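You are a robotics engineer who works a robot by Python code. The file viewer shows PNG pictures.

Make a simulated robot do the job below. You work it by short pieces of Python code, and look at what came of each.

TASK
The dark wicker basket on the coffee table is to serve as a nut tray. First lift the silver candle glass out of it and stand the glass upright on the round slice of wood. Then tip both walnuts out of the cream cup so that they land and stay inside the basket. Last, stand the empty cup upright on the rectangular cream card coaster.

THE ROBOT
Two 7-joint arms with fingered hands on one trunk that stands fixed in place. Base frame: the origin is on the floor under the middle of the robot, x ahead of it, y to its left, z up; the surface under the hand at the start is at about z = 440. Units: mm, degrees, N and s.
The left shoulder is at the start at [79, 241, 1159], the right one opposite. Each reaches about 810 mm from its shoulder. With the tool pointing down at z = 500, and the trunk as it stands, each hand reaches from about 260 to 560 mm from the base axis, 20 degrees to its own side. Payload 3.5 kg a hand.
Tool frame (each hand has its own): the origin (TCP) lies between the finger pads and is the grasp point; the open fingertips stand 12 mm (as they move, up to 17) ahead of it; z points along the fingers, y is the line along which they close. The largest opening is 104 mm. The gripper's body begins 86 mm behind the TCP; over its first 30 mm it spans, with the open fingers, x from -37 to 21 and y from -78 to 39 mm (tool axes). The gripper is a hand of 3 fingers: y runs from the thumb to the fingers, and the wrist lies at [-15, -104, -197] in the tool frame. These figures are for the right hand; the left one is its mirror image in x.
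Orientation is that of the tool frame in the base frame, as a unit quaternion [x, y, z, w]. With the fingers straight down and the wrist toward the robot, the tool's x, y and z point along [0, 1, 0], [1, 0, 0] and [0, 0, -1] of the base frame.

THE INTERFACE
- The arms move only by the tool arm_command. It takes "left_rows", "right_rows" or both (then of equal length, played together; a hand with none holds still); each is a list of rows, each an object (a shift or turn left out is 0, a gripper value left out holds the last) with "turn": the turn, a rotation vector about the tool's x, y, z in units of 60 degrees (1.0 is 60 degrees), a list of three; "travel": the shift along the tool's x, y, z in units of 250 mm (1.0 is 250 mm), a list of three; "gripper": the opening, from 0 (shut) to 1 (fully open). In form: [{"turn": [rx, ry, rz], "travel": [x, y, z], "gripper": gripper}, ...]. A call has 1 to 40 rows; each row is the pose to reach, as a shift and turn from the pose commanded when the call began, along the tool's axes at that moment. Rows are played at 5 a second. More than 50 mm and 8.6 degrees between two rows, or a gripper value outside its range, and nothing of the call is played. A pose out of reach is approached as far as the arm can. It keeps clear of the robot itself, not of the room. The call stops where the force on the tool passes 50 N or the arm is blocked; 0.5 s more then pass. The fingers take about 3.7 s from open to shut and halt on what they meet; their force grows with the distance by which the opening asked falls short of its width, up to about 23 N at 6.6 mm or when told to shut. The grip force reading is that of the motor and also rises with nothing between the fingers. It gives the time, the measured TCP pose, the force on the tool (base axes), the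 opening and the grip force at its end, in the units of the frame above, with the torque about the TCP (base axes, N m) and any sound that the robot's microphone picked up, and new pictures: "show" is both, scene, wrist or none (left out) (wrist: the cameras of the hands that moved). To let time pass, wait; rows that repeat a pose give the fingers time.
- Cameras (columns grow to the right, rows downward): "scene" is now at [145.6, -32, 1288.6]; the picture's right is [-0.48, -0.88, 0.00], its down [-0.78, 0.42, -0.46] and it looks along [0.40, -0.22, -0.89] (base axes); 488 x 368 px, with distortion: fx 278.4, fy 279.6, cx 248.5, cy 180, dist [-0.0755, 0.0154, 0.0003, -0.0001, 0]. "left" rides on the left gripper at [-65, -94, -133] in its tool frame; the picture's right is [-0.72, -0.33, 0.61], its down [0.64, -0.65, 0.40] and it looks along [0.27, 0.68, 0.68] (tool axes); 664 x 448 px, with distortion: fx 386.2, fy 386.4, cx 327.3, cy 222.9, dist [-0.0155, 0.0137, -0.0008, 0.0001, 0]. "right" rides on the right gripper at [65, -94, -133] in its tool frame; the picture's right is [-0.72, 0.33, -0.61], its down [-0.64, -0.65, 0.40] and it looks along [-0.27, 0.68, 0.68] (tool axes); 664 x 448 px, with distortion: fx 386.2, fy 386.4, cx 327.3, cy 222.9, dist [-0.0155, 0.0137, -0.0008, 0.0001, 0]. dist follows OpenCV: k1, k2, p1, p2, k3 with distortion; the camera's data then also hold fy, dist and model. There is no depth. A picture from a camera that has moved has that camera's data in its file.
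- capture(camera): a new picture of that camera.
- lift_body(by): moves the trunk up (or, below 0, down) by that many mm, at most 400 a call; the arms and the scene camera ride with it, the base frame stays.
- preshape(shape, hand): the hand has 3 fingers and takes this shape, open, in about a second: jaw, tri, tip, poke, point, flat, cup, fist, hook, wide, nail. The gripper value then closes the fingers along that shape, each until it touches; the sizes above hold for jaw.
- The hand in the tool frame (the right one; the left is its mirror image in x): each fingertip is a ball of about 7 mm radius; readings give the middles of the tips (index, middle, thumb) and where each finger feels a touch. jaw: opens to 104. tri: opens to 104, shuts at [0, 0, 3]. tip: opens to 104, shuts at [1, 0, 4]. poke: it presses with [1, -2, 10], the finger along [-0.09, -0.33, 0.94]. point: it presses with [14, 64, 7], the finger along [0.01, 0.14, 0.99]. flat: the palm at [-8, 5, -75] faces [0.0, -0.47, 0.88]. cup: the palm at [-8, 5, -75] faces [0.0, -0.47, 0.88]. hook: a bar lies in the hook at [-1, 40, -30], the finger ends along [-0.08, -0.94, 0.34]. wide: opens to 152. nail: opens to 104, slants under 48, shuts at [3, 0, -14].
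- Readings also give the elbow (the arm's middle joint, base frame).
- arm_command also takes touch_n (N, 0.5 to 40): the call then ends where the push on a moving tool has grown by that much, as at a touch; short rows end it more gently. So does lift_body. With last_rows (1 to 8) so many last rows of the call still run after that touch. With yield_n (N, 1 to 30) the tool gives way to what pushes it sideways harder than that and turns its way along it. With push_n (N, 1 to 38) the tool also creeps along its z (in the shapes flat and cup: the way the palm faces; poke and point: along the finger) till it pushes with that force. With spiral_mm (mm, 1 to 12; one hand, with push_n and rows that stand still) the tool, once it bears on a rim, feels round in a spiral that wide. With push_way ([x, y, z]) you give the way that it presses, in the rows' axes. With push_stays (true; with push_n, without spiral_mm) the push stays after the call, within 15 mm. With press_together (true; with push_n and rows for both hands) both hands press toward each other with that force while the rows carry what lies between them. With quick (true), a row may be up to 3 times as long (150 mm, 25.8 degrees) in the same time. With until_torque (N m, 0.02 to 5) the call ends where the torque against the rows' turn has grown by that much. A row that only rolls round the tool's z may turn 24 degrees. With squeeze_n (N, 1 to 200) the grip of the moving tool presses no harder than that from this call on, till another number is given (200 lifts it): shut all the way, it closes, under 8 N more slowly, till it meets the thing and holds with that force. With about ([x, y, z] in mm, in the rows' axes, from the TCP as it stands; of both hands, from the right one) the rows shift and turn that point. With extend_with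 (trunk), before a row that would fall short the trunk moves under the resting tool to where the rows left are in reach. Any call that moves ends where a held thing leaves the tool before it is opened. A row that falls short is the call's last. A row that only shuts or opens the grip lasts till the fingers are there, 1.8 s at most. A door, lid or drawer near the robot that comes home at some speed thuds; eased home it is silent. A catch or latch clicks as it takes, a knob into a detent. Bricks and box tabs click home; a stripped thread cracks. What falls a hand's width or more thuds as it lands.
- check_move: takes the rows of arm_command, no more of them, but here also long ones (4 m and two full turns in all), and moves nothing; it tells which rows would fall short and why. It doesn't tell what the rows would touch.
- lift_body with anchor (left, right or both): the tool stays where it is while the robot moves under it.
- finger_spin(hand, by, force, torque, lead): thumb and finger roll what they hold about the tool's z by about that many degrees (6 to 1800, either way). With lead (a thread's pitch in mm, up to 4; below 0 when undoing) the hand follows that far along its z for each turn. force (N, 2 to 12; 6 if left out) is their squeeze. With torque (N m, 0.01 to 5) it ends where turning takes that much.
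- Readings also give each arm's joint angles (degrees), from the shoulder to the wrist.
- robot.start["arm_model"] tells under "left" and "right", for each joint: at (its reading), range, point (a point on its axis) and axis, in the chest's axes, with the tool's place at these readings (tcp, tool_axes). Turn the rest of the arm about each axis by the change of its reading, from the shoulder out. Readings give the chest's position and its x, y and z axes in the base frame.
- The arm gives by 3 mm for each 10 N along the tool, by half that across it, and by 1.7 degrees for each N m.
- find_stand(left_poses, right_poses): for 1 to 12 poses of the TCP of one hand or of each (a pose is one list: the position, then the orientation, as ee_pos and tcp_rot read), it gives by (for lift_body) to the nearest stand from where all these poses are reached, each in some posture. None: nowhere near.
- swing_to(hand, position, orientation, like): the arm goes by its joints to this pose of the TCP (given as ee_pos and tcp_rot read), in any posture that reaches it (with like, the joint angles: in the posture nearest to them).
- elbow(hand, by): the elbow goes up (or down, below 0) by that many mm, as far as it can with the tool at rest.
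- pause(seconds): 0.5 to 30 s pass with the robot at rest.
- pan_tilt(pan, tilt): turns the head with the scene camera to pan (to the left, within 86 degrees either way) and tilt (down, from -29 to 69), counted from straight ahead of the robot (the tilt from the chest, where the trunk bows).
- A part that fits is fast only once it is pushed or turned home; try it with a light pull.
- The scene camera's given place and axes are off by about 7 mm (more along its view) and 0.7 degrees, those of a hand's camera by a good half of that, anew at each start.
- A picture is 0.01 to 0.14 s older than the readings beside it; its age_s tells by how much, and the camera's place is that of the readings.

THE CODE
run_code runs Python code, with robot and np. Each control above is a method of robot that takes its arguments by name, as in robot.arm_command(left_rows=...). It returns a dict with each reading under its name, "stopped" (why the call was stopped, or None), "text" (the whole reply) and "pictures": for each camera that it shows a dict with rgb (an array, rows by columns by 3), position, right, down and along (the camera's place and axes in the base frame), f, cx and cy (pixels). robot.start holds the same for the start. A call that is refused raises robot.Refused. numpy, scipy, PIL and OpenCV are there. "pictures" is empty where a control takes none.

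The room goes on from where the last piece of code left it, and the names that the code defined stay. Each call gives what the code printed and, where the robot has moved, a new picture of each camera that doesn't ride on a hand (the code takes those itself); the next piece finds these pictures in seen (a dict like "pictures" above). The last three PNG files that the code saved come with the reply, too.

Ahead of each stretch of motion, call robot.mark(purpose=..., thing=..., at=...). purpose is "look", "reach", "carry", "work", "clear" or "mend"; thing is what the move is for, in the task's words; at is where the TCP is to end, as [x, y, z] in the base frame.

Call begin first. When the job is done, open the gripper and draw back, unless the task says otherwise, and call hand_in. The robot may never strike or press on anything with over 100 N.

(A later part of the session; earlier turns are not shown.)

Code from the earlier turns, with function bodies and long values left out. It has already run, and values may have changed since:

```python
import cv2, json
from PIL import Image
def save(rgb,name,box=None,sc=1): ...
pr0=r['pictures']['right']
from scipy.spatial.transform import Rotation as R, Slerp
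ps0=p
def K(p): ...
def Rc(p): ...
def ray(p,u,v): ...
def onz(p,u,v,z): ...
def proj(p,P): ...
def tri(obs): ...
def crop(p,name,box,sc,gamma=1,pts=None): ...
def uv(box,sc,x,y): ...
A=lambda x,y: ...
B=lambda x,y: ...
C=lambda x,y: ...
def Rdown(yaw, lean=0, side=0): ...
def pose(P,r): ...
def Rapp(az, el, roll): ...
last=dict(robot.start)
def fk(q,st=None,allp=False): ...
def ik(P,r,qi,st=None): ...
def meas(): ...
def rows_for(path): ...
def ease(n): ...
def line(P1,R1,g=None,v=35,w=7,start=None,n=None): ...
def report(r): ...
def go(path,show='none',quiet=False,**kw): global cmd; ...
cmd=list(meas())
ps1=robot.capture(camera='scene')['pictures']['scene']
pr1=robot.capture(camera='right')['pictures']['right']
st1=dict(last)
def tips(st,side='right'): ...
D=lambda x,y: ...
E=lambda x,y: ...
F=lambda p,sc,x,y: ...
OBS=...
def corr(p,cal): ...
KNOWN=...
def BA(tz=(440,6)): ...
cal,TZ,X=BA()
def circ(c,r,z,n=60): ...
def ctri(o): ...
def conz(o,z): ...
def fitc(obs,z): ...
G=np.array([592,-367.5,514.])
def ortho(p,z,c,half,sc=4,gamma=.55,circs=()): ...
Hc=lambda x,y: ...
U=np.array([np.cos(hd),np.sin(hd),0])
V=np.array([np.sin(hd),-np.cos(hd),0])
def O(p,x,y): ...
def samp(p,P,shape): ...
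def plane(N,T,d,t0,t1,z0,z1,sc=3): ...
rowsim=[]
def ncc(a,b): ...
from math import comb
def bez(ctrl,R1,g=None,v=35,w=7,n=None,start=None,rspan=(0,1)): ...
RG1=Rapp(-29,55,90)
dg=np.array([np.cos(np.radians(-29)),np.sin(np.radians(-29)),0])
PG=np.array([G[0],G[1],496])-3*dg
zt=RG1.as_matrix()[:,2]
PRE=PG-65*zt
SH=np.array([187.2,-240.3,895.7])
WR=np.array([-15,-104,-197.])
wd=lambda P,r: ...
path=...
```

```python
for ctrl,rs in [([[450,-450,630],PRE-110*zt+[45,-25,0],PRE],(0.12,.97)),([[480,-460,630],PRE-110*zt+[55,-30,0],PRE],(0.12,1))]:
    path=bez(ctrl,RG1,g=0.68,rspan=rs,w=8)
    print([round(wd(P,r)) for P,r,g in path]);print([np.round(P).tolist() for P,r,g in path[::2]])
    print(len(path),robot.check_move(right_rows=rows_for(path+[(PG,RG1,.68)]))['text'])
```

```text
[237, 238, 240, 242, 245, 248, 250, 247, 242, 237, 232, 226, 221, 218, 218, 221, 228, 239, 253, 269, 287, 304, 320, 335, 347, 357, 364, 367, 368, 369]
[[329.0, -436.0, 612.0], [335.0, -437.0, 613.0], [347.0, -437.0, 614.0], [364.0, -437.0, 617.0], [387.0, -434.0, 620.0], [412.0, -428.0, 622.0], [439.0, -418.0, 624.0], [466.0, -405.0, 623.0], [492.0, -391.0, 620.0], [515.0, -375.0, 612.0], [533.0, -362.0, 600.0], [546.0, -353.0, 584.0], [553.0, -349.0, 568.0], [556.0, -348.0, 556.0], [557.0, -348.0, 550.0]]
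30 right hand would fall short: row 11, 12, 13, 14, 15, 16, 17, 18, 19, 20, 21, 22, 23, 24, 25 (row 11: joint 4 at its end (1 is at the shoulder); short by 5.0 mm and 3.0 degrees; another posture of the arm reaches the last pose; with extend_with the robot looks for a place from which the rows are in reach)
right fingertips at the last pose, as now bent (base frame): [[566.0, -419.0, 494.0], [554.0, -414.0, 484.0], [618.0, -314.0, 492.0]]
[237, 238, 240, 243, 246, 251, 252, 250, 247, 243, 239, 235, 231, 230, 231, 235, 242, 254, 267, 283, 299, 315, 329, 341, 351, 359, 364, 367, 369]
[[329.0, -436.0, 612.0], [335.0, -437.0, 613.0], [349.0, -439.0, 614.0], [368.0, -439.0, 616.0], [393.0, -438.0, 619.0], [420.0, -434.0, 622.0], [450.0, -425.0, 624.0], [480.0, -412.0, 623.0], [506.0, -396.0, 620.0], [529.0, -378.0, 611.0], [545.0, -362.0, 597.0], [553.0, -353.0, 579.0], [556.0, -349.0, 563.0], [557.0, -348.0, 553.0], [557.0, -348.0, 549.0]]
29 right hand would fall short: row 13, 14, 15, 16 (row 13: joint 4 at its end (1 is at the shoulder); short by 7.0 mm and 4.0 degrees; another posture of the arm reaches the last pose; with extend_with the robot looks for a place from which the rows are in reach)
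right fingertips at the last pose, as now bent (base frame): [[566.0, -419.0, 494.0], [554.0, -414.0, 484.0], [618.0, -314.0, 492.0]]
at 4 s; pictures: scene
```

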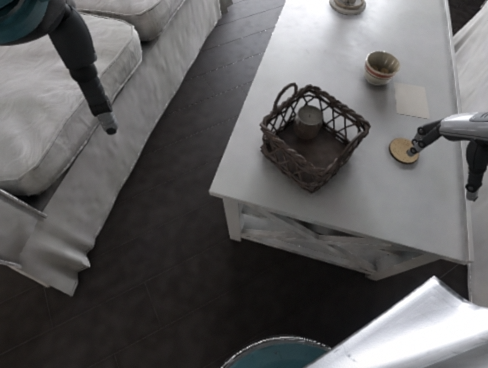

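```python
PRE=PG-70*zt
path=bez([[490,-490,635],PRE-110*zt+[65,-45,0],PRE],RG1,g=0.68,rspan=(0.12,1),w=8)
print([round(wd(P,r)) for P,r,g in path])
TP=np.array([[6,45,4],[-11,45,4],[0,-45,3.]])
print([np.round((P+r.apply(TP))[[1,2]]).tolist() for P,r,g in path[8::3]])
ck=robot.check_move(right_rows=rows_for(path+[(PG,RG1,.68)]))['text'];print(ck)
def snap(cam):
    p=robot.capture(camera=cam)['pictures'][cam];p['cam']=cam[0];return p
if ck.startswith('every row'):
    robot.mark(purpose='reach',thing='silver candle glass',at=PG.tolist())
    go(path);st2=dict(last)
    ps2=snap('scene');pr2=snap('right')
    crop(pr2,'a.png',(0,0,664,448),2,0.6);crop(ps2,'b.png',(220,20,440,210),5,0.7)
```

```text
[237, 239, 241, 245, 250, 255, 258, 258, 256, 254, 251, 248, 245, 243, 243, 246, 252, 261, 272, 286, 300, 314, 327, 339, 348, 355, 360, 363, 364]
[[[434.0, -469.0, 610.0], [350.0, -439.0, 624.0]], [[471.0, -479.0, 619.0], [401.0, -421.0, 624.0]], [[504.0, -472.0, 623.0], [460.0, -393.0, 622.0]], [[527.0, -447.0, 616.0], [515.0, -357.0, 613.0]], [[536.0, -415.0, 595.0], [553.0, -326.0, 594.0]], [[533.0, -393.0, 567.0], [571.0, -311.0, 570.0]], [[528.0, -384.0, 548.0], [577.0, -308.0, 554.0]]]
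every row is in reach
right fingertips at the last pose, as now bent (base frame): [[566.0, -419.0, 494.0], [554.0, -414.0, 484.0], [618.0, -314.0, 492.0]]
time: 11.5
left_ee_pos: [566.1, -0.8, 791.2]
left_tcp_rot: [0.706, 0.708, -0.001, 0.0]
left_contact_force: [0.4, -0.7, 0.7]
left_ft_torque: [-0.01, 0.02, -0.03]
left_grip_width: 103.4
left_finger_force: 0.1
left_shape: jaw
left_fingertips: [[-6.2, 57.9, 3.4], [10.5, 59.1, 3.8], [-0.3, -59.2, 1.9]]
left_joint angles: [112.2, 10.7, -66.2, 113.3, 53.1, -115.4, 85.0]
left_elbow: [487.1, 273.1, 878.3]
right_ee_pos: [553.4, -345.7, 549.1]
right_tcp_rot: [0.925, -0.239, 0.287, 0.074]
right_contact_force: [0.7, 0.3, 0.0]
right_ft_torque: [0.05, -0.03, 0.02]
right_grip_width: 70.7
right_finger_force: 0.1
right_shape: jaw
right_fingertips: [[6.4, 41.6, 4.8], [-11.4, 42.8, 4.1], [-0.4, -43.4, 2.9]]
right_joint angles: [32.4, -1.3, -8.1, 113.8, -53.2, -107.8, 116.7]
right_elbow: [236.4, -226.9, 597.9]
right joints allow a turn about the tool's z of: [70.0, -170.0]
trunk travel left (down, up): [0.0, 754.0]
chest position: [169.4, 0.2, 905.7]
chest axes: [[0.8809, 0.0, -0.4732], [0.0, 1.0, 0.0], [0.4732, 0.0, 0.8809]]
head pan, tilt: [-28.5, 62.7]
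at 12 s; pictures: scene, a.png, b.png
```

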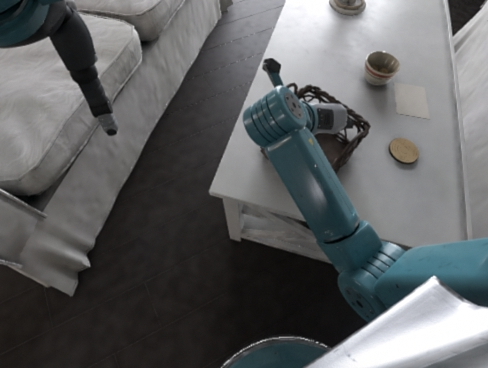

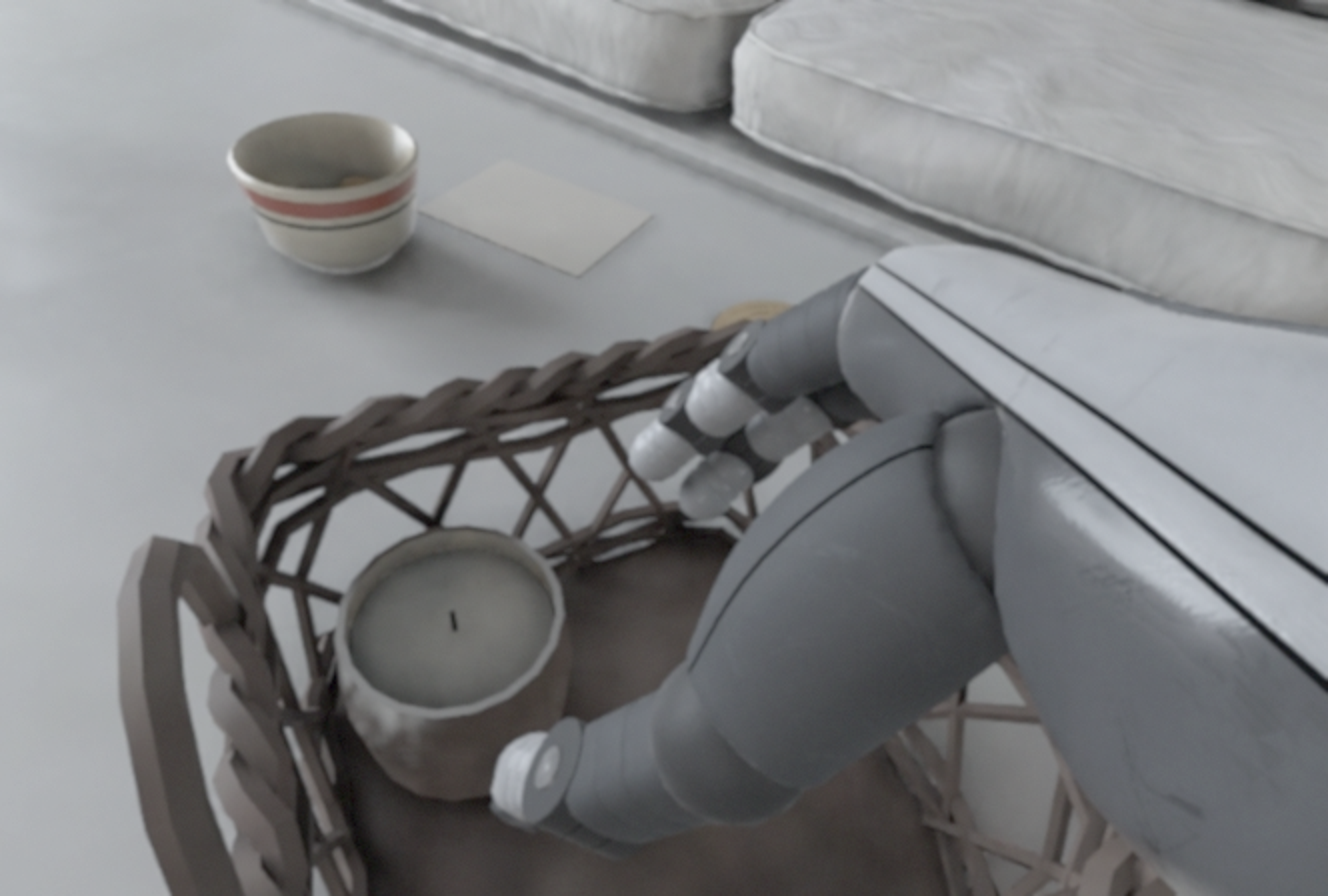

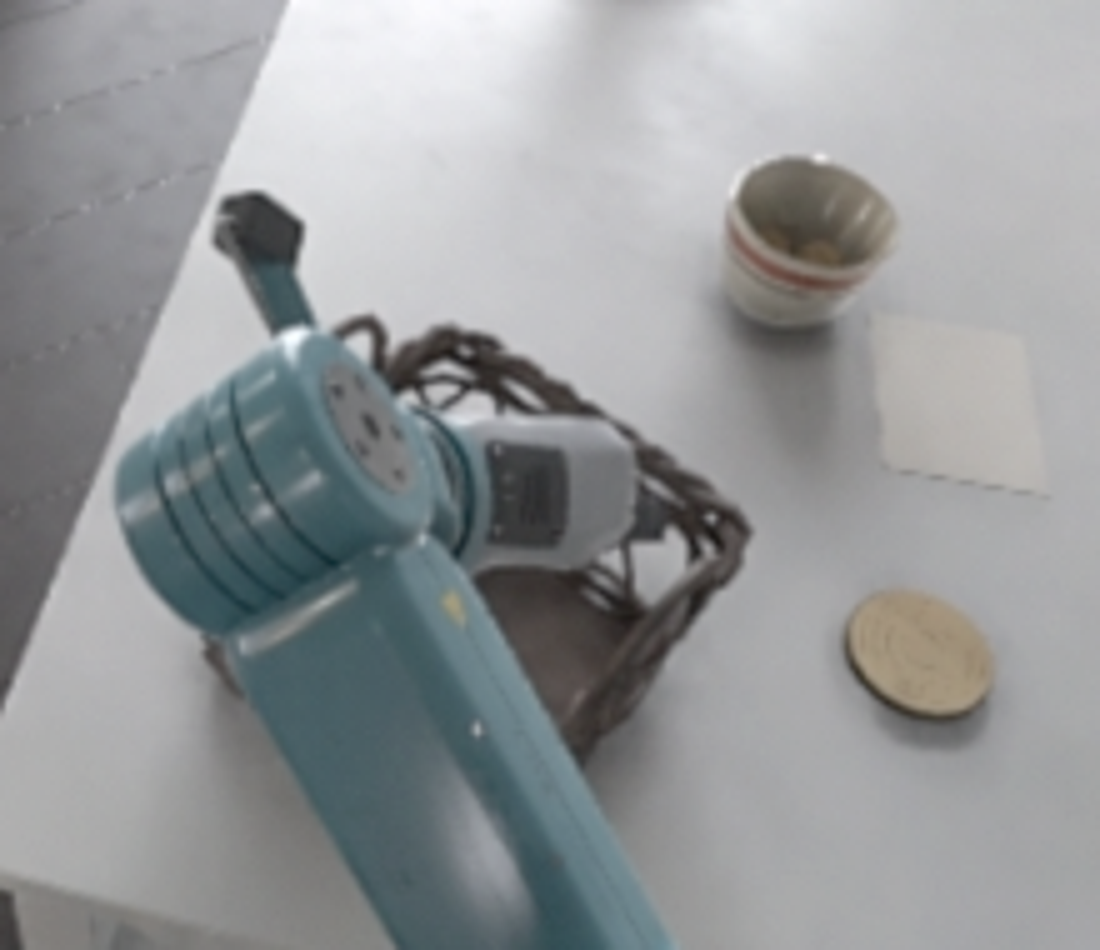

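```python
print(cmd[0],meas()[0],np.degrees((cmd[1].inv()*meas()[1]).as_rotvec()))
cmd=list(meas())
H=lambda x,y:F(pr2,2,x,y)
OBS['wick'].append(H(453.5,621));OBS['c1'].append(H(578,276));OBS['c2'].append(H(419,211));OBS['c3'].append(H(503,160));OBS['c4'].append(H(654,214))
OBS['wood']=[B(213,624),C(797,578),(ps2,*uv((220,20),5,921,652))]
OBS['cuprim'].append(H(323,154))
KNOWN+= [(tips(st2)[0],H(657,452),4),(tips(st2)[1],H(704,494),4)]
cal,TZ,X=BA()
gp=[H(455,527),H(520,540),H(560,580),H(565,625),H(520,690),H(440,718),H(385,707),H(345,670),H(338,610),H(385,552)]
ge=[E(835,43),E(900,60),E(965,130),E(1003,215),E(975,278),E(930,290),E(860,265),E(800,195),E(775,120),E(788,65)]
for z in (510,512,514,516): print(z,fitc(gp,z)[0],fitc(ge,z)[0])
cp_=[H(325,112),H(380,119),H(417,150),H(400,180),H(320,198),H(260,192),H(228,162),H(255,127)]
cd=[D(790,63),D(850,85),D(900,150),D(880,195),D(820,208),D(740,180),D(698,120),D(725,76)]
for z in (497,500,503): print(z,fitc(cp_,z)[0],fitc(cd,z)[0])
CU=np.r_[fitc(cp_,500)[0][:2],500]
pts=[(circ(CU,46,500),(255,0,0)),(circ(CU,43,485),(0,255,255)),(circ(CU,41,470),(0,255,0)),(circ(CU,36,455),(255,255,0)),(circ(CU,26,441),(0,128,255))]
crop(corr(pr2,cal),'a.png',(100,45,225,150),9,0.7,pts)
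crop(corr(pr2,cal),'b.png',(100,45,225,150),9,0.7)
```

```text
[ 554.3 -346.6  553.3] [ 553.4 -345.7  549.1] [ 0.  -0.5 -0. ]
{'s': [8.04, -0.67, 8.77, -0.24, 0.21, -0.18], 'r': [1.18, 1.9, 2.16, 0.07, 0.21, 0.28], 'l': [0.21, -1.23, 0.08, 0.02, 0.2, -0.11]} table 441.71741946478795 cost 13.023519935851011
wick [ 594.4 -368.8  507.2] [[-0.3, 0.1], [-0.4, 0.4], [-0.1, -0.3], [-0.0, 0.0], [-0.1, -0.1]]
glassrim [ 592.4 -368.3  512.4] [[0.2, -0.3], [0.2, 0.2], [0.1, -0.0], [-0.1, 0.1]]
nearbot [ 446.3 -288.3  449.3] [[-0.6, -0.5], [0.1, -0.2], [0.1, 0.2], [0.3, 0.2]]
rightbot [ 491.4 -439.3  446.4] [[0.0, 0.1], [-0.0, -0.0]]
wood [ 431.3 -556.4  450. ] [[-0.1, 0.2], [-0.3, -0.2], [-0.0, -0.3]]
c1 [ 531.8 -629.7  443.3] [[-0.5, -0.0], [0.2, 0.1], [0.5, 0.0], [-0.3, -0.0]]
c2 [ 621.4 -702.5  443.2] [[0.8, -0.5], [0.2, -0.4], [-0.1, 0.2], [0.4, 0.3]]
c3 [ 568.1 -774.1  443.1] [[-0.1, -0.0], [-0.2, -0.1], [0.1, -0.2]]
c4 [ 475.  -698.5  443.4] [[0.1, -0.3], [0.4, 0.0], [-0.1, 0.4]]
cuprim [ 662.7 -664.3  497.3] [[0.5, -0.0], [-0.3, 0.4], [-0.3, 0.1], [0.1, -0.0]]
tc [560.1 -90.6 440.8] [[-0.1, -0.1], [0.1, -0.2], [0.2, 0.0], [0.2, 0.1], [-0.1, -0.1]]
tfl [1323.  -855.   465.3] [[0.3, -0.2], [-0.1, -0.1]]
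tfr [  945.9 -1291.2   439.9] [[-0.4, 0.3], [0.3, 0.0]]
510 [ 594.  -369.4   29.6] [ 596.4 -368.6   29.5]
512 [ 593.9 -368.1   29.3] [ 593.7 -368.6   29.2]
514 [ 593.7 -366.9   29. ] [ 591.1 -368.7   29. ]
516 [ 593.5 -365.6   28.7] [ 588.5 -368.7   28.8]
497 [ 662.1 -667.4   48.7] [ 663.3 -667.4   47.8]
500 [ 660.8 -661.    47.9] [ 661.1 -663.7   47.5]
503 [ 659.5 -654.7   47.2] [ 658.9 -660.1   47.3]
at 12 s; pictures: a.png, b.png
```

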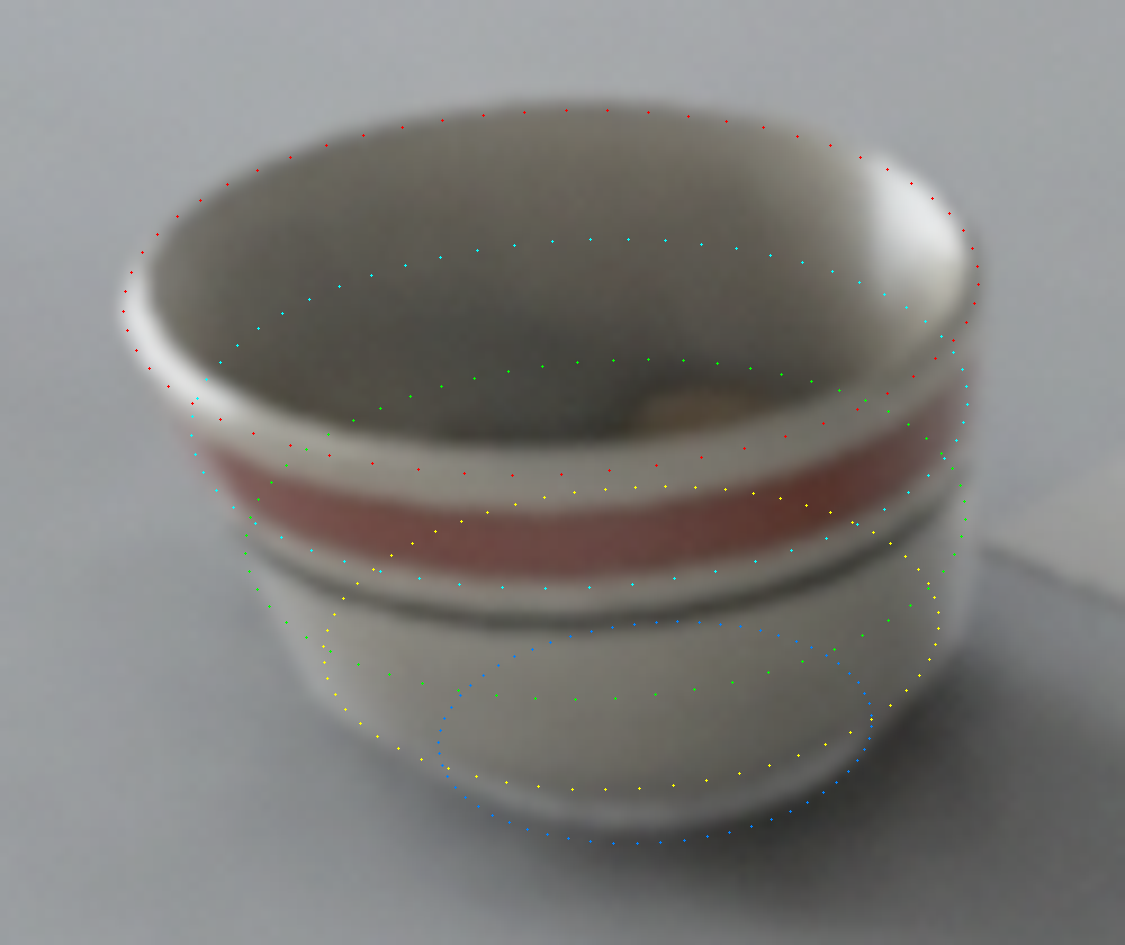

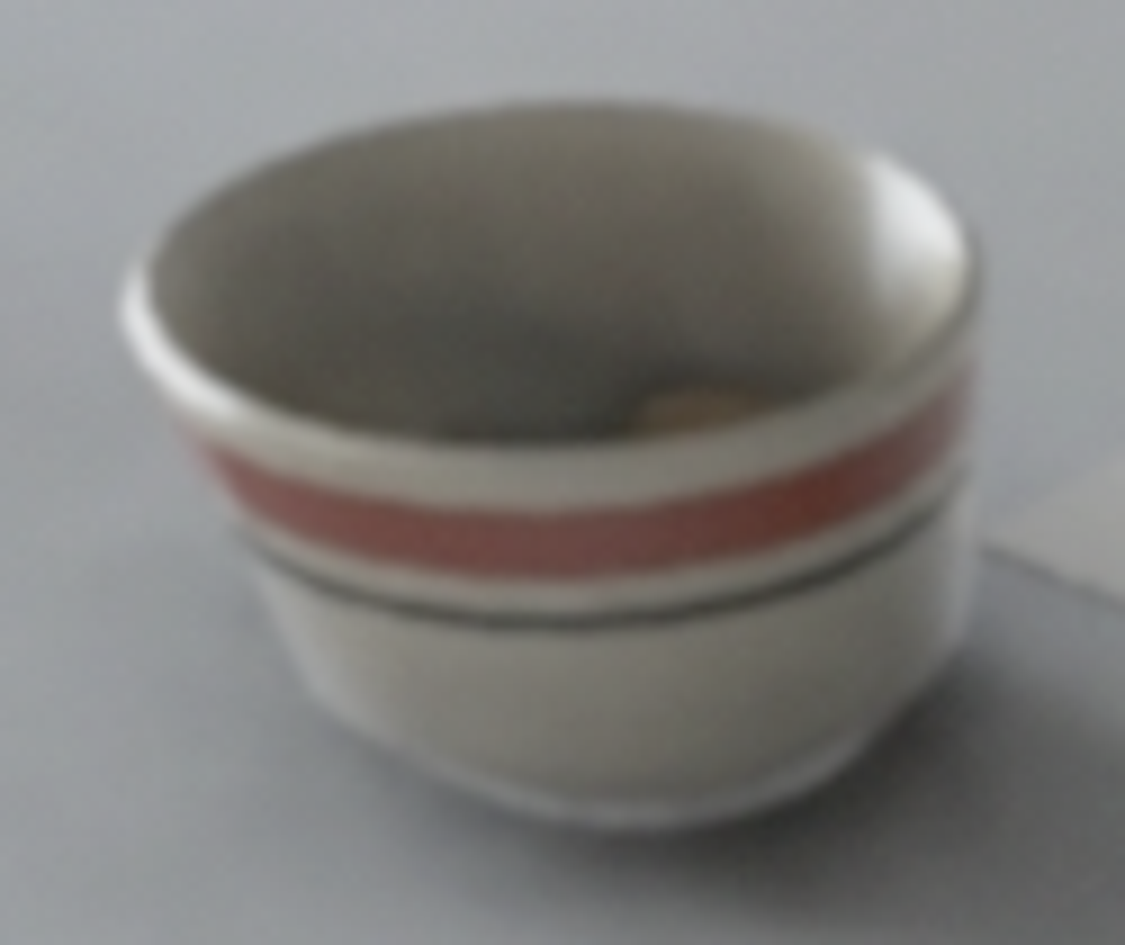

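```python
G=np.array([593.8,-368.3,512.])
PG=np.array([G[0],G[1],494])-3.5*dg
robot.mark(purpose='reach',thing='silver candle glass',at=PG.tolist())
r=go(line(PG,RG1,n=8),touch_n=3,quiet=True);report(r)
st3=dict(last);pr3=snap('right');print(tips(st3),np.hypot(*(tips(st3)-G)[:,:2].T))
crop(corr(pr3,cal),'a.png',(0,0,664,448),2,0.6,[(circ(G,29,512),(255,0,0))])
```

```text
t 14.9 stopped None
   right_ee_pos [590.0, -366.9, 496.1]
   right_tcp_rot [0.924, -0.237, 0.29, 0.076]
   right_contact_force [0.3, 0.1, 0.1]
   right_ft_torque [-0.04, 0.02, 0.02]
   right_grip_width 70.7
   right_finger_force 0.0
   right_shape jaw
   right_fingertips [[6.4, 41.6, 4.8], [-11.4, 42.8, 4.1], [-0.4, -43.4, 2.9]]
   right_joint angles [35.8, 0.2, -5.1, 97.9, -48.9, -97.8, 125.4]
   right_elbow [255.9, -238.7, 602.5]
   trunk travel left (down, up) [0.0, 754.0]
   chest position [169.7, -0.4, 906.5]
   chest axes [[0.8814, 0.0, -0.4724], [0.0, 1.0, 0.0], [0.4724, 0.0, 0.8814]]
[[ 576.9 -407.2  495.9]
 [ 563.2 -401.   486.3]
 [ 612.1 -329.5  493.4]] [42.4 44.8 42.9]
at 15 s; pictures: scene, a.png
```

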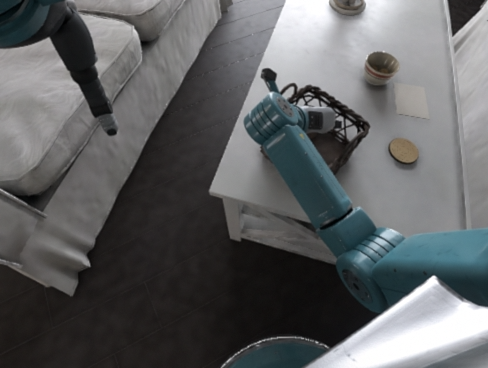

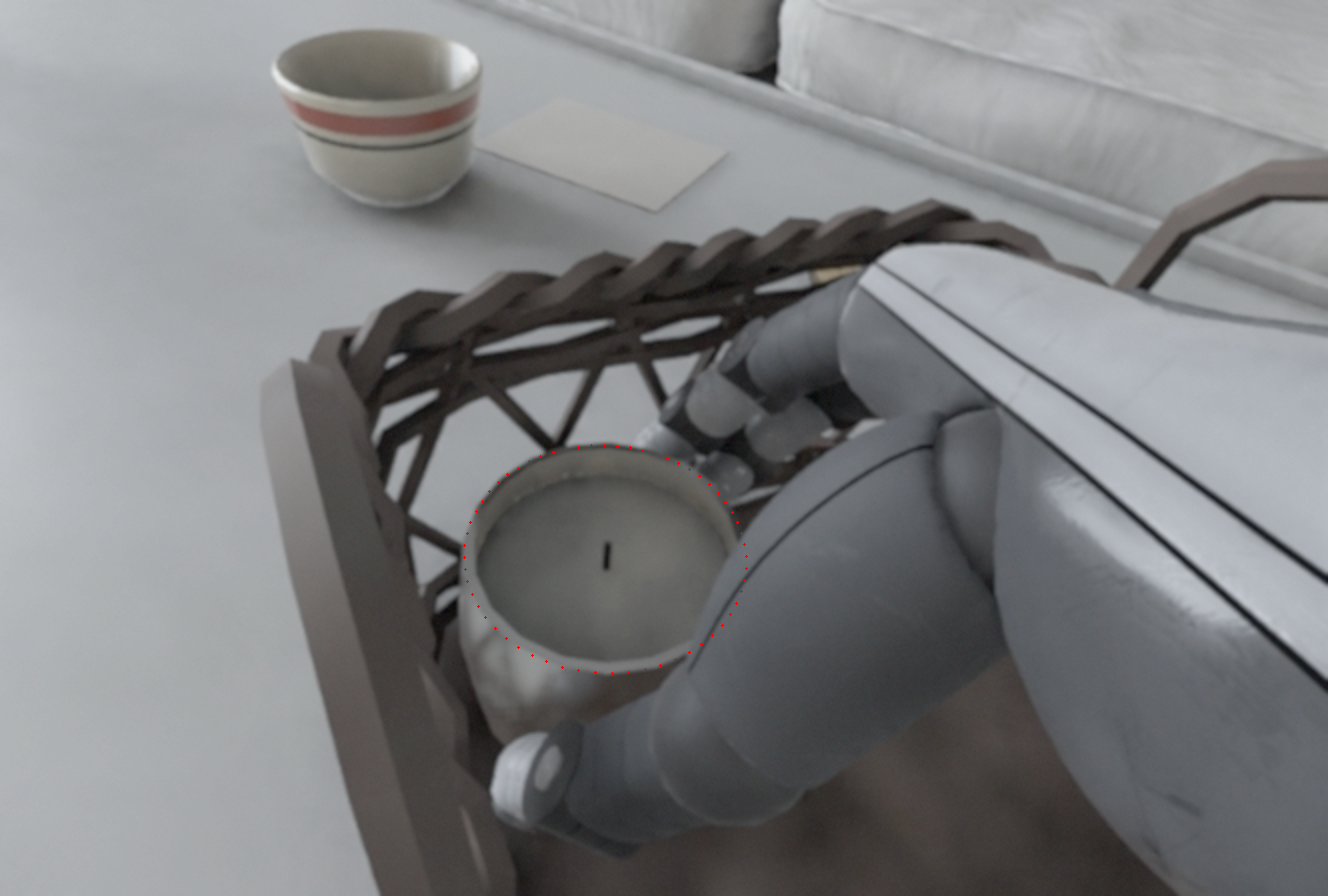

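```python
robot.mark(purpose='reach',thing='silver candle glass',at=PG.tolist())
r=go([(cmd[0],cmd[1],0.0)],squeeze_n=14,quiet=True);report(r)
st4=dict(last);pr4=snap('right');print(tips(st4),np.hypot(*(tips(st4)-G)[:,:2].T))
crop(corr(pr4,cal),'a.png',(0,0,664,448),2,0.6,[(circ(G,29,512),(255,0,0))])
print(r['text'][-400:])
```

```text
t 16.2 stopped None
   right_ee_pos [589.9, -366.6, 496.2]
   right_tcp_rot [0.924, -0.237, 0.291, 0.076]
   right_contact_force [-0.4, 0.4, -0.3]
   right_mean force [0.09, 0.16, -0.01]
   right_ft_torque [0.03, 0.01, 0.0]
   right_grip_width 55.3
   right_finger_force 13.5
   right_shape jaw
   right_fingertips [[5.4, 35.5, 4.1], [-11.0, 33.7, 3.9], [0.3, -35.3, 3.0]]
   right_touch [[6.1, 31.7, 4.1], [-9.7, 30.2, 5.0], [1.0, -30.0, 3.0]]
   right_joint angles [35.8, 0.2, -5.1, 97.9, -48.9, -97.7, 125.4]
   right_elbow [255.9, -238.7, 602.5]
   trunk travel left (down, up) [0.0, 754.0]
   chest position [169.7, -0.4, 906.5]
   chest axes [[0.8814, 0.0, -0.4724], [0.0, 1.0, 0.0], [0.4724, 0.0, 0.8814]]
[[ 578.7 -401.   496. ]
 [ 567.7 -392.9  486.8]
 [ 608.6 -336.6  493.8]] [36.  35.8 35. ]
.7, 4.1], [-9.7, 30.2, 5.0], [1.0, -30.0, 3.0]]
right_joint angles: [35.8, 0.2, -5.1, 97.9, -48.9, -97.7, 125.4]
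right_elbow: [255.9, -238.7, 602.5]
right joints allow a turn about the tool's z of: [120.0, -180.0]
trunk travel left (down, up): [0.0, 754.0]
chest position: [169.7, -0.4, 906.5]
chest axes: [[0.8814, 0.0, -0.4724], [0.0, 1.0, 0.0], [0.4724, 0.0, 0.8814]]
head pan, tilt: [-28.5, 62.7]
at 16 s; pictures: scene, a.png
```

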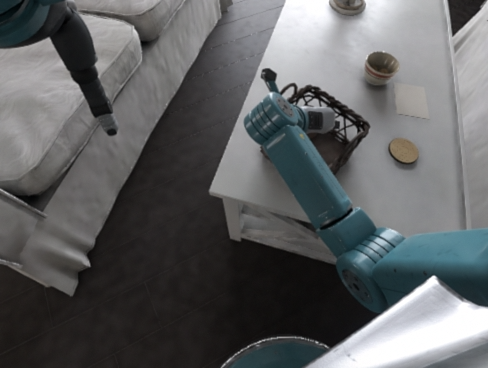

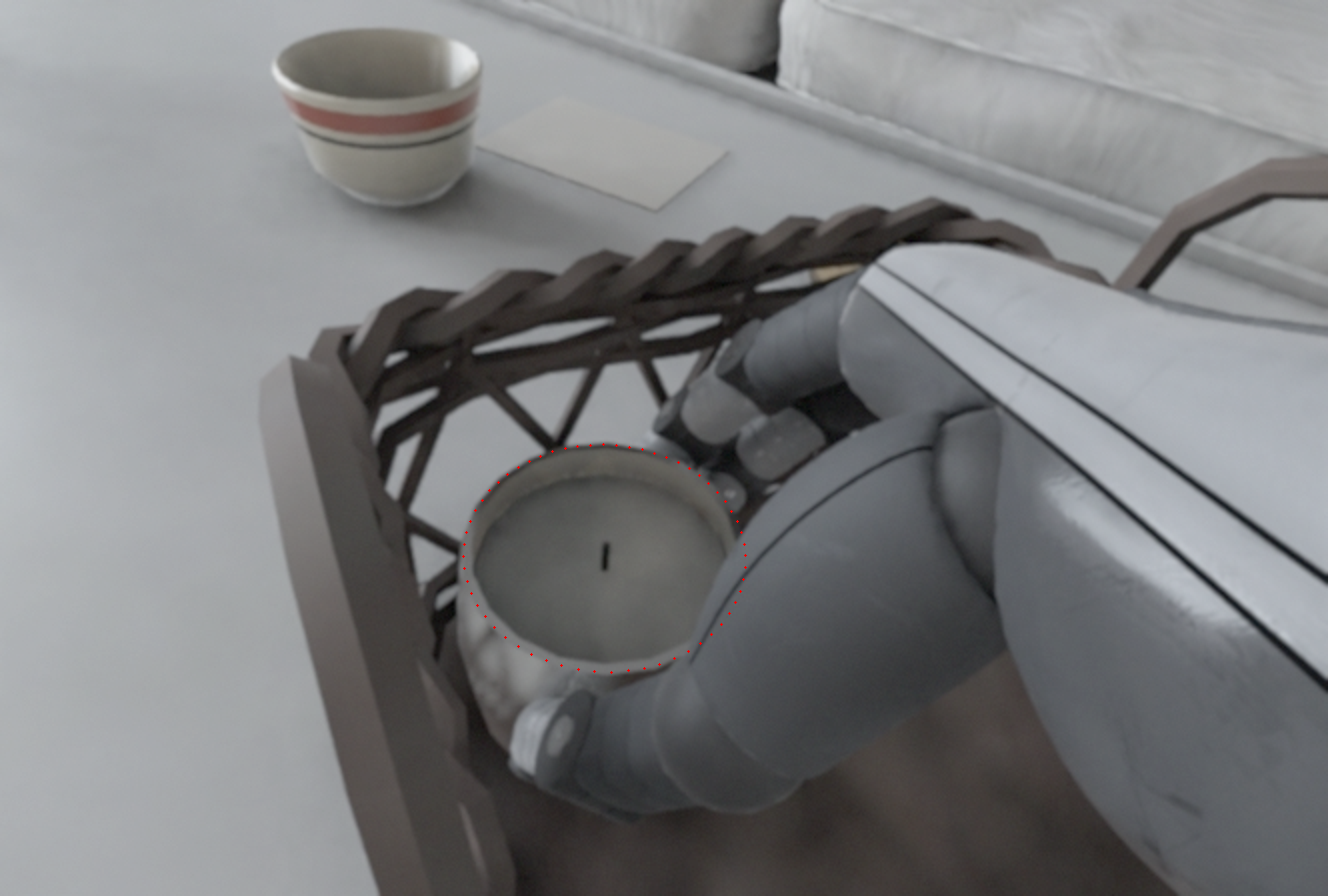

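```python
Pm,Rm=meas();cmd=[Pm,Rm]
g_t=Rm.inv().apply(G-Pm);up_t=Rm.inv().apply([0,0,1.]);print(g_t)
G0=np.array([593.8,-368.3,0])
def bp(u,v,z): return G0+u*U+v*V+[0,0,z]
cn=[(47,46),(47,-117),(-118,-117),(-118,46)]
BK=[]
for i in range(4):
    a,b=np.array(cn[i]),np.array(cn[(i+1)%4])
    for s in np.linspace(0,1,30):
        for z in (470,490,510,530,548): BK.append(bp(*(a+(b-a)*s),z))
for u0 in (50,-122):
    for a in np.linspace(0,np.pi,20): BK.append(bp(u0,-38+36*np.cos(a),548+42*np.sin(a)**.7))
BK=np.array(BK)
def cyl_d(Q,c,r,z0,z1):
    dr=np.hypot(Q[:,0]-c[0],Q[:,1]-c[1])-r;dz=np.maximum(z0-Q[:,2],Q[:,2]-z1)
    return np.where((dr<0)&(dz<0),np.maximum(dr,dz),np.hypot(np.maximum(dr,0),np.maximum(dz,0)))
wo=[B(215,503),B(300,545),B(323,615),B(290,705),B(205,746),B(125,700),B(104,630),B(135,545)]
print(fitc(wo,450.5)[0],X['wood'])
W=np.array([432,-556.7,450.5])
RW=R.from_euler('z',22,degrees=True)*Rm
PW=np.array([W[0],W[1],513])-RW.apply(g_t)
path=bez([Pm-35*dg+[0,0,170],[570,-385,700],PW+[40,10,180],PW+[0,0,22]],RW,v=38,rspan=(.15,.85))
print([ (np.round(P).tolist(),round(cyl_d(BK,P+r.apply(g_t),31,P[2]-48,P[2]+16).min())) for P,r,g in path])
print([round(wd(P,r)) for P,r,g in path])
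print(len(path),robot.check_move(right_rows=rows_for(path+[(PW,RW,None)]))['text'])
crop(corr(ps1,cal),'a.png',(250,40,440,200),6,0.7,[(BK,(255,0,0)),(circ(W,36,450.5),(0,255,0))])
```

```text
[ 12.5  -0.4 -10.5]
[ 433.1 -557.    35.7] [ 431.3 -556.4  450. ]
[([589.0, -366.0, 499.0], 15), ([588.0, -365.0, 508.0], 17), ([585.0, -364.0, 523.0], 18), ([582.0, -363.0, 542.0], 20), ([578.0, -363.0, 567.0], 21), ([572.0, -366.0, 595.0], 20), ([565.0, -375.0, 625.0], 33), ([552.0, -395.0, 651.0], 55), ([535.0, -425.0, 662.0], 55), ([516.0, -456.0, 659.0], 58), ([497.0, -484.0, 647.0], 51), ([480.0, -508.0, 629.0], 47), ([464.0, -527.0, 607.0], 56), ([452.0, -540.0, 585.0], 71), ([442.0, -549.0, 563.0], 83), ([435.0, -553.0, 545.0], 90), ([431.0, -556.0, 531.0], 94), ([429.0, -556.0, 522.0], 96), ([428.0, -557.0, 519.0], 96)]
[422, 415, 405, 392, 375, 353, 328, 302, 280, 265, 260, 263, 272, 285, 298, 309, 318, 323, 325]
19 every row is in reach
right fingertips at the last pose, as now bent (base frame): [[431.0, -593.0, 497.0], [417.0, -589.0, 487.0], [434.0, -522.0, 494.0]]
at 16 s; pictures: scene, a.png
```

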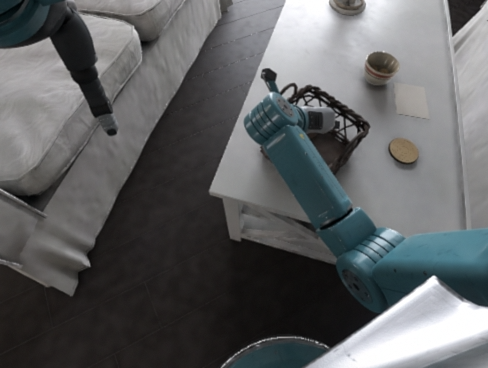

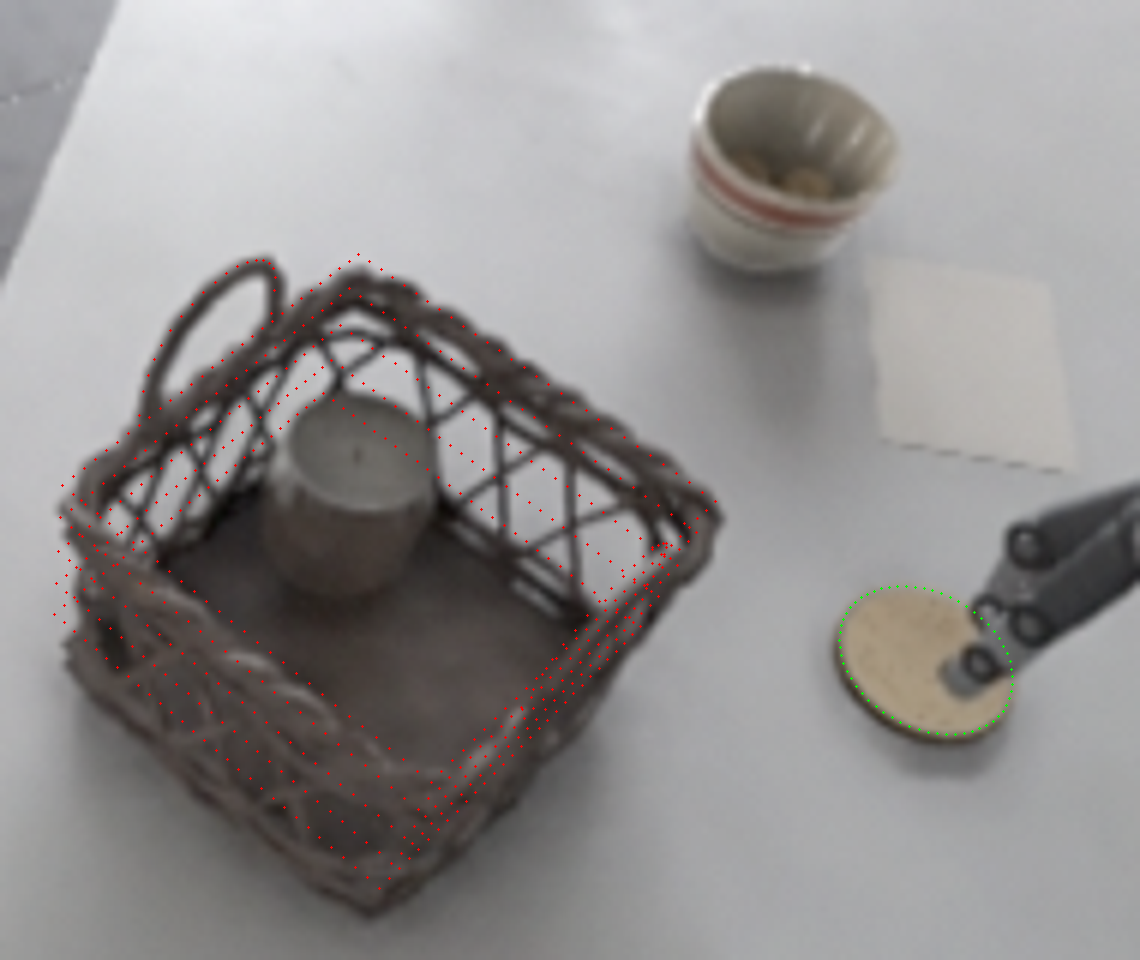

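```python
robot.mark(purpose='carry',thing='silver candle glass',at=PW.tolist())
path=bez([Pm-45*dg+[0,0,170],[570,-385,700],PW+[40,10,180],PW+[0,0,22]],RW,v=32,rspan=(.15,.85))
r=go(path,quiet=True);report(r);print(cmd[0])
st5=dict(last);pr5=snap('right');ps5=snap('scene')
Pm,Rm=meas();Gn=Pm+Rm.apply(g_t);print(Gn,Rm.apply(up_t)*100)
crop(corr(pr5,cal),'a.png',(0,0,664,448),2,0.6,[(circ(Gn,29,Gn[2]),(255,0,0)),(circ(W,36,450.5),(0,255,0))])
crop(corr(ps5,cal),'b.png',(250,40,488,220),5,0.7,[(circ(Gn,29,Gn[2]),(255,0,0)),(circ(W,36,450.5),(0,255,0))])
```

```text
t 21.1 stopped None
   right_ee_pos [427.3, -557.3, 519.4]
   right_tcp_rot [0.951, -0.059, 0.302, 0.02]
   right_contact_force [-0.7, 0.2, -1.0]
   right_ft_torque [0.06, -0.03, -0.03]
   right_grip_width 54.6
   right_finger_force 14.5
   right_shape jaw
   right_fingertips [[5.4, 35.5, 4.1], [-11.4, 35.0, 4.3], [0.3, -35.3, 3.0]]
   right_touch [[4.3, 32.0, 4.4], [-10.4, 30.2, 5.2], [0.5, -29.8, 2.8]]
   right_joint angles [-1.7, 12.4, 36.0, 123.5, -4.5, -64.1, 91.5]
   right_elbow [66.2, -319.9, 635.3]
   trunk travel left (down, up) [0.0, 754.0]
   chest position [169.6, -0.5, 906.8]
   chest axes [[0.8816, 0.0, -0.472], [0.0, 1.0, 0.0001], [0.472, -0.0001, 0.8816]]
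[ 427.7 -556.6  519.2]
[ 431.5 -557.4  535.2] [ -0.4   0.  100. ]
at 21 s; pictures: scene, a.png, b.png
```

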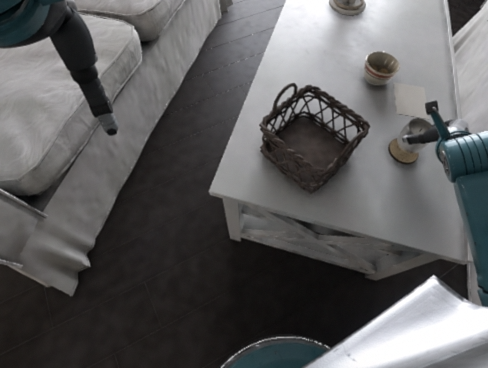

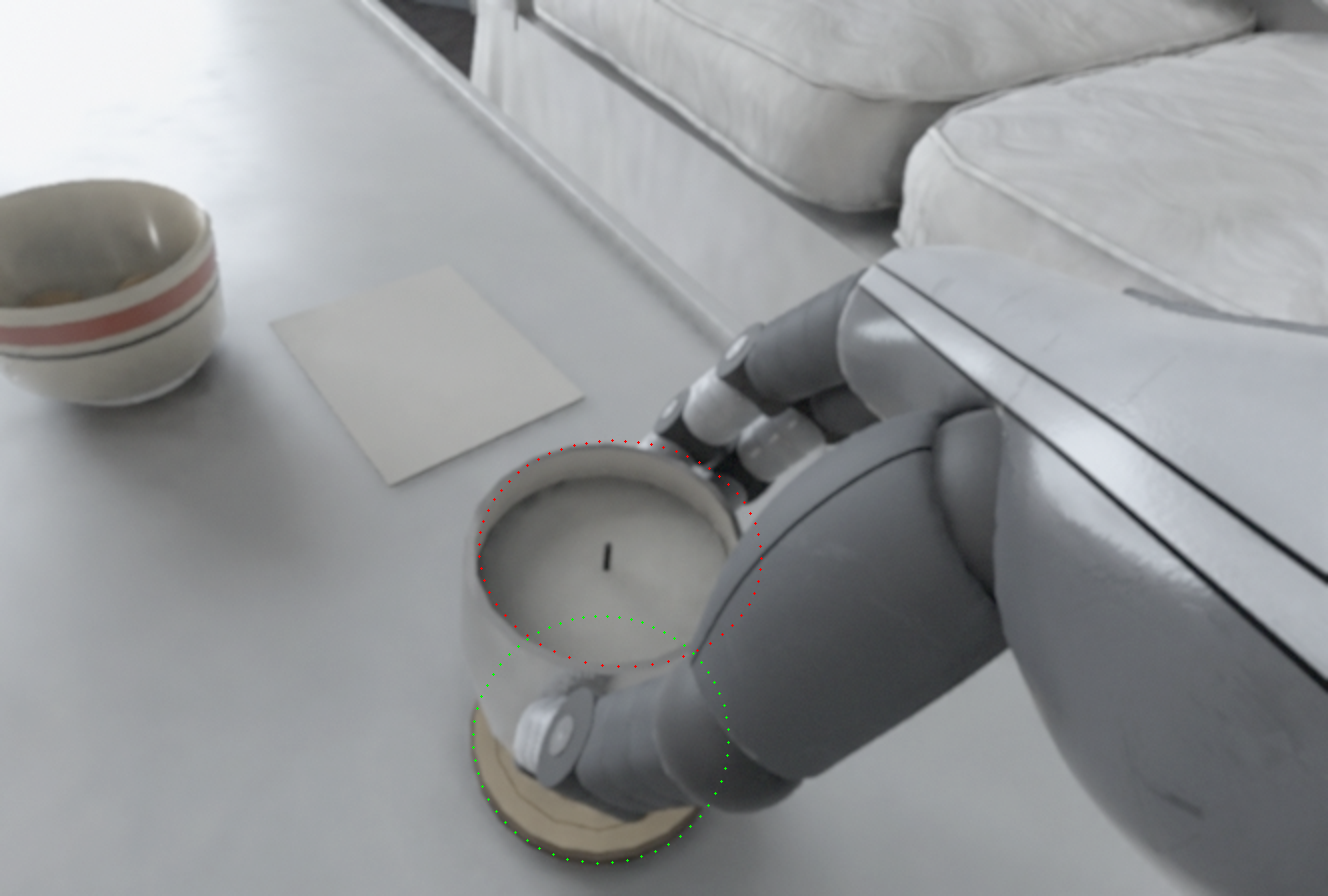

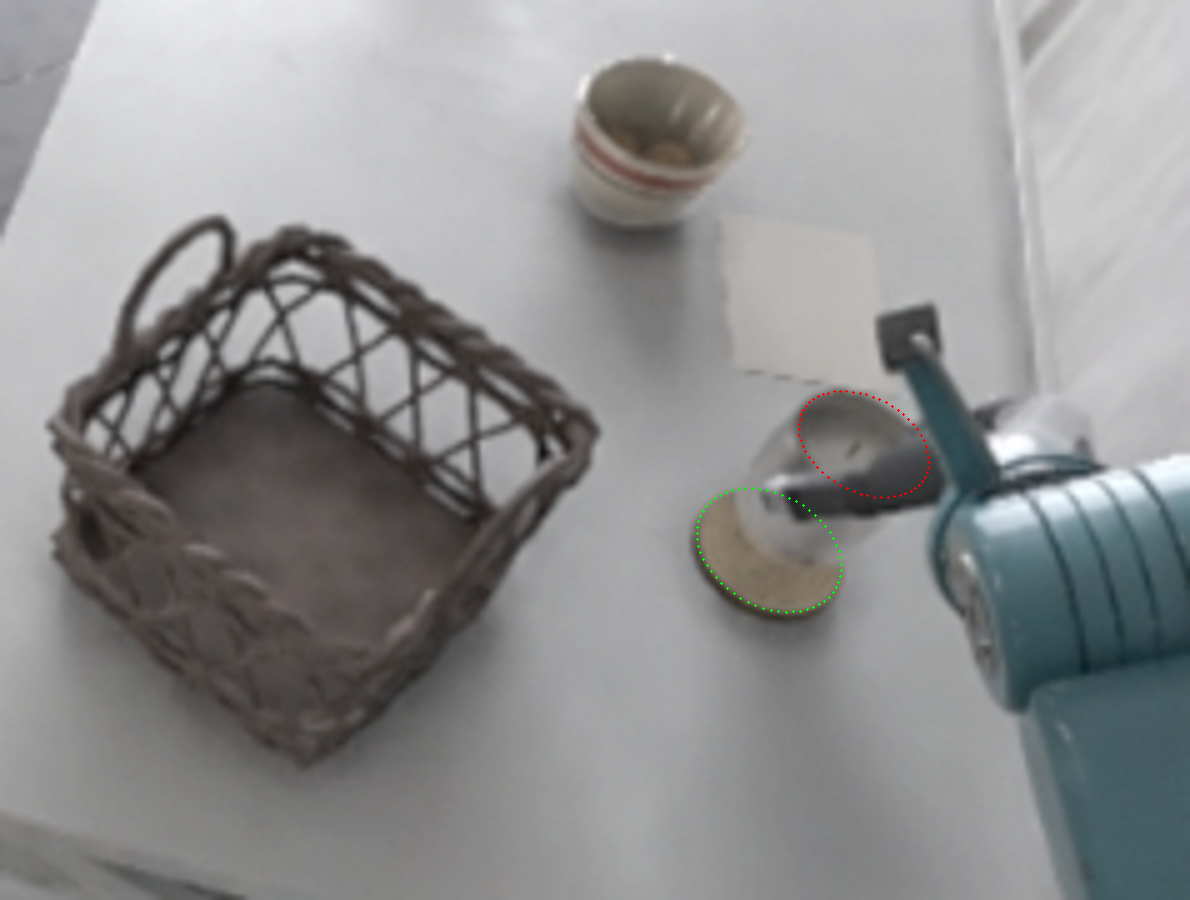

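```python
for p_,st in [(pr0,robot.start),(pr1,st1),(pr2,st2),(pr3,st3),(pr4,st4),(pr5,st5)]:
    Rr=R.from_quat(st['right_tcp_rot']);print(Rr.inv().apply(p_['position']-st['right_ee_pos']),np.round(np.degrees((Rr.inv()*R.from_matrix(Rc(p_))).as_rotvec()),2))
def carry(P,pa,pb):
    a,b=corr(pa,cal),corr(pb,cal);return b['position']+Rc(b)@(Rc(a).T@(P-a['position']))
print(carry(G,pr4,pr5))
J=lambda x,y:F(pr5,2,x,y)
print(fitc([J(474,715),J(478,775),J(510,825),J(560,852),J(620,855),J(670,838),J(700,808)],450.5))
for n,o in dict(c1=J(391,484),c2=J(270,322),c3=J(447,263),c4=J(584,397)).items(): print(n,conz(o,443),X[n])
```

```text
[  65.4  -94.9 -130.8] [-39.   47.9 134.3]
[  65.8  -94.1 -132.5] [-38.7  48.  134.4]
[  64.2  -95.1 -133.6] [-38.7  48.  134.2]
[  64.   -94.3 -134.9] [-38.8  47.9 134.5]
[  64.3  -94.3 -134.8] [-38.9  47.8 134.4]
[  65.7  -96.1 -131.7] [-38.9  48.  134.2]
[ 434.5 -556.5  533.8]
(array([ 432.9, -557.6,   35.9]), array([-0.1,  0. ,  0.2, -0.1, -0.3,  0.3, -0.1]))
c1 [ 531.4 -631.   443. ] [ 531.8 -629.7  443.3]
c2 [ 623.6 -705.7  443. ] [ 621.4 -702.5  443.2]
c3 [ 569.4 -776.4  443. ] [ 568.1 -774.1  443.1]
c4 [ 476.4 -698.7  443. ] [ 475.  -698.5  443.4]
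at 21 s; pictures: none, as the robot has not moved
```

```python
robot.mark(purpose='carry',thing='silver candle glass',at=PW.tolist())
P0,R0=cmd
path=[(P0+[0,0,-d],R0,None) for d in (4,9,13,16,18,20,22,24,26,28,30)]
r=go(path,touch_n=2,quiet=True);report(r)
st6=dict(last);pr6=snap('right');ps6=snap('scene')
crop(corr(pr6,cal),'a.png',(0,0,664,448),2,0.6)
crop(corr(ps6,cal),'b.png',(370,100,460,180),10,0.7)
```

```text
t 23.3 stopped stopped in row 9 (right hand): the force on the tool changed by as much as was asked; the commanded pose now lies on the row's line, as far along as the tool got
   right_ee_pos [427.6, -556.4, 499.2]
   right_tcp_rot [0.951, -0.059, 0.302, 0.021]
   right_contact_force [0.0, -0.2, -0.5]
   right_ft_torque [-0.01, 0.01, 0.02]
   right_grip_width 54.5
   right_finger_force 13.6
   right_shape jaw
   right_fingertips [[5.4, 35.5, 4.1], [-11.4, 35.0, 4.3], [0.3, -35.3, 3.0]]
   right_touch [[5.2, 32.8, 3.6], [-10.2, 29.1, 5.2], [-0.4, -30.1, 3.1]]
   right_joint angles [-1.9, 12.2, 34.2, 119.9, -6.5, -60.3, 93.6]
   right_elbow [62.8, -321.1, 632.5]
   trunk travel left (down, up) [-1.0, 753.0]
   chest position [169.4, -0.5, 907.0]
   chest axes [[0.8818, 0.0, -0.4717], [0.0, 1.0, 0.0001], [0.4717, -0.0001, 0.8818]]
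at 23 s; pictures: scene, a.png, b.png
```

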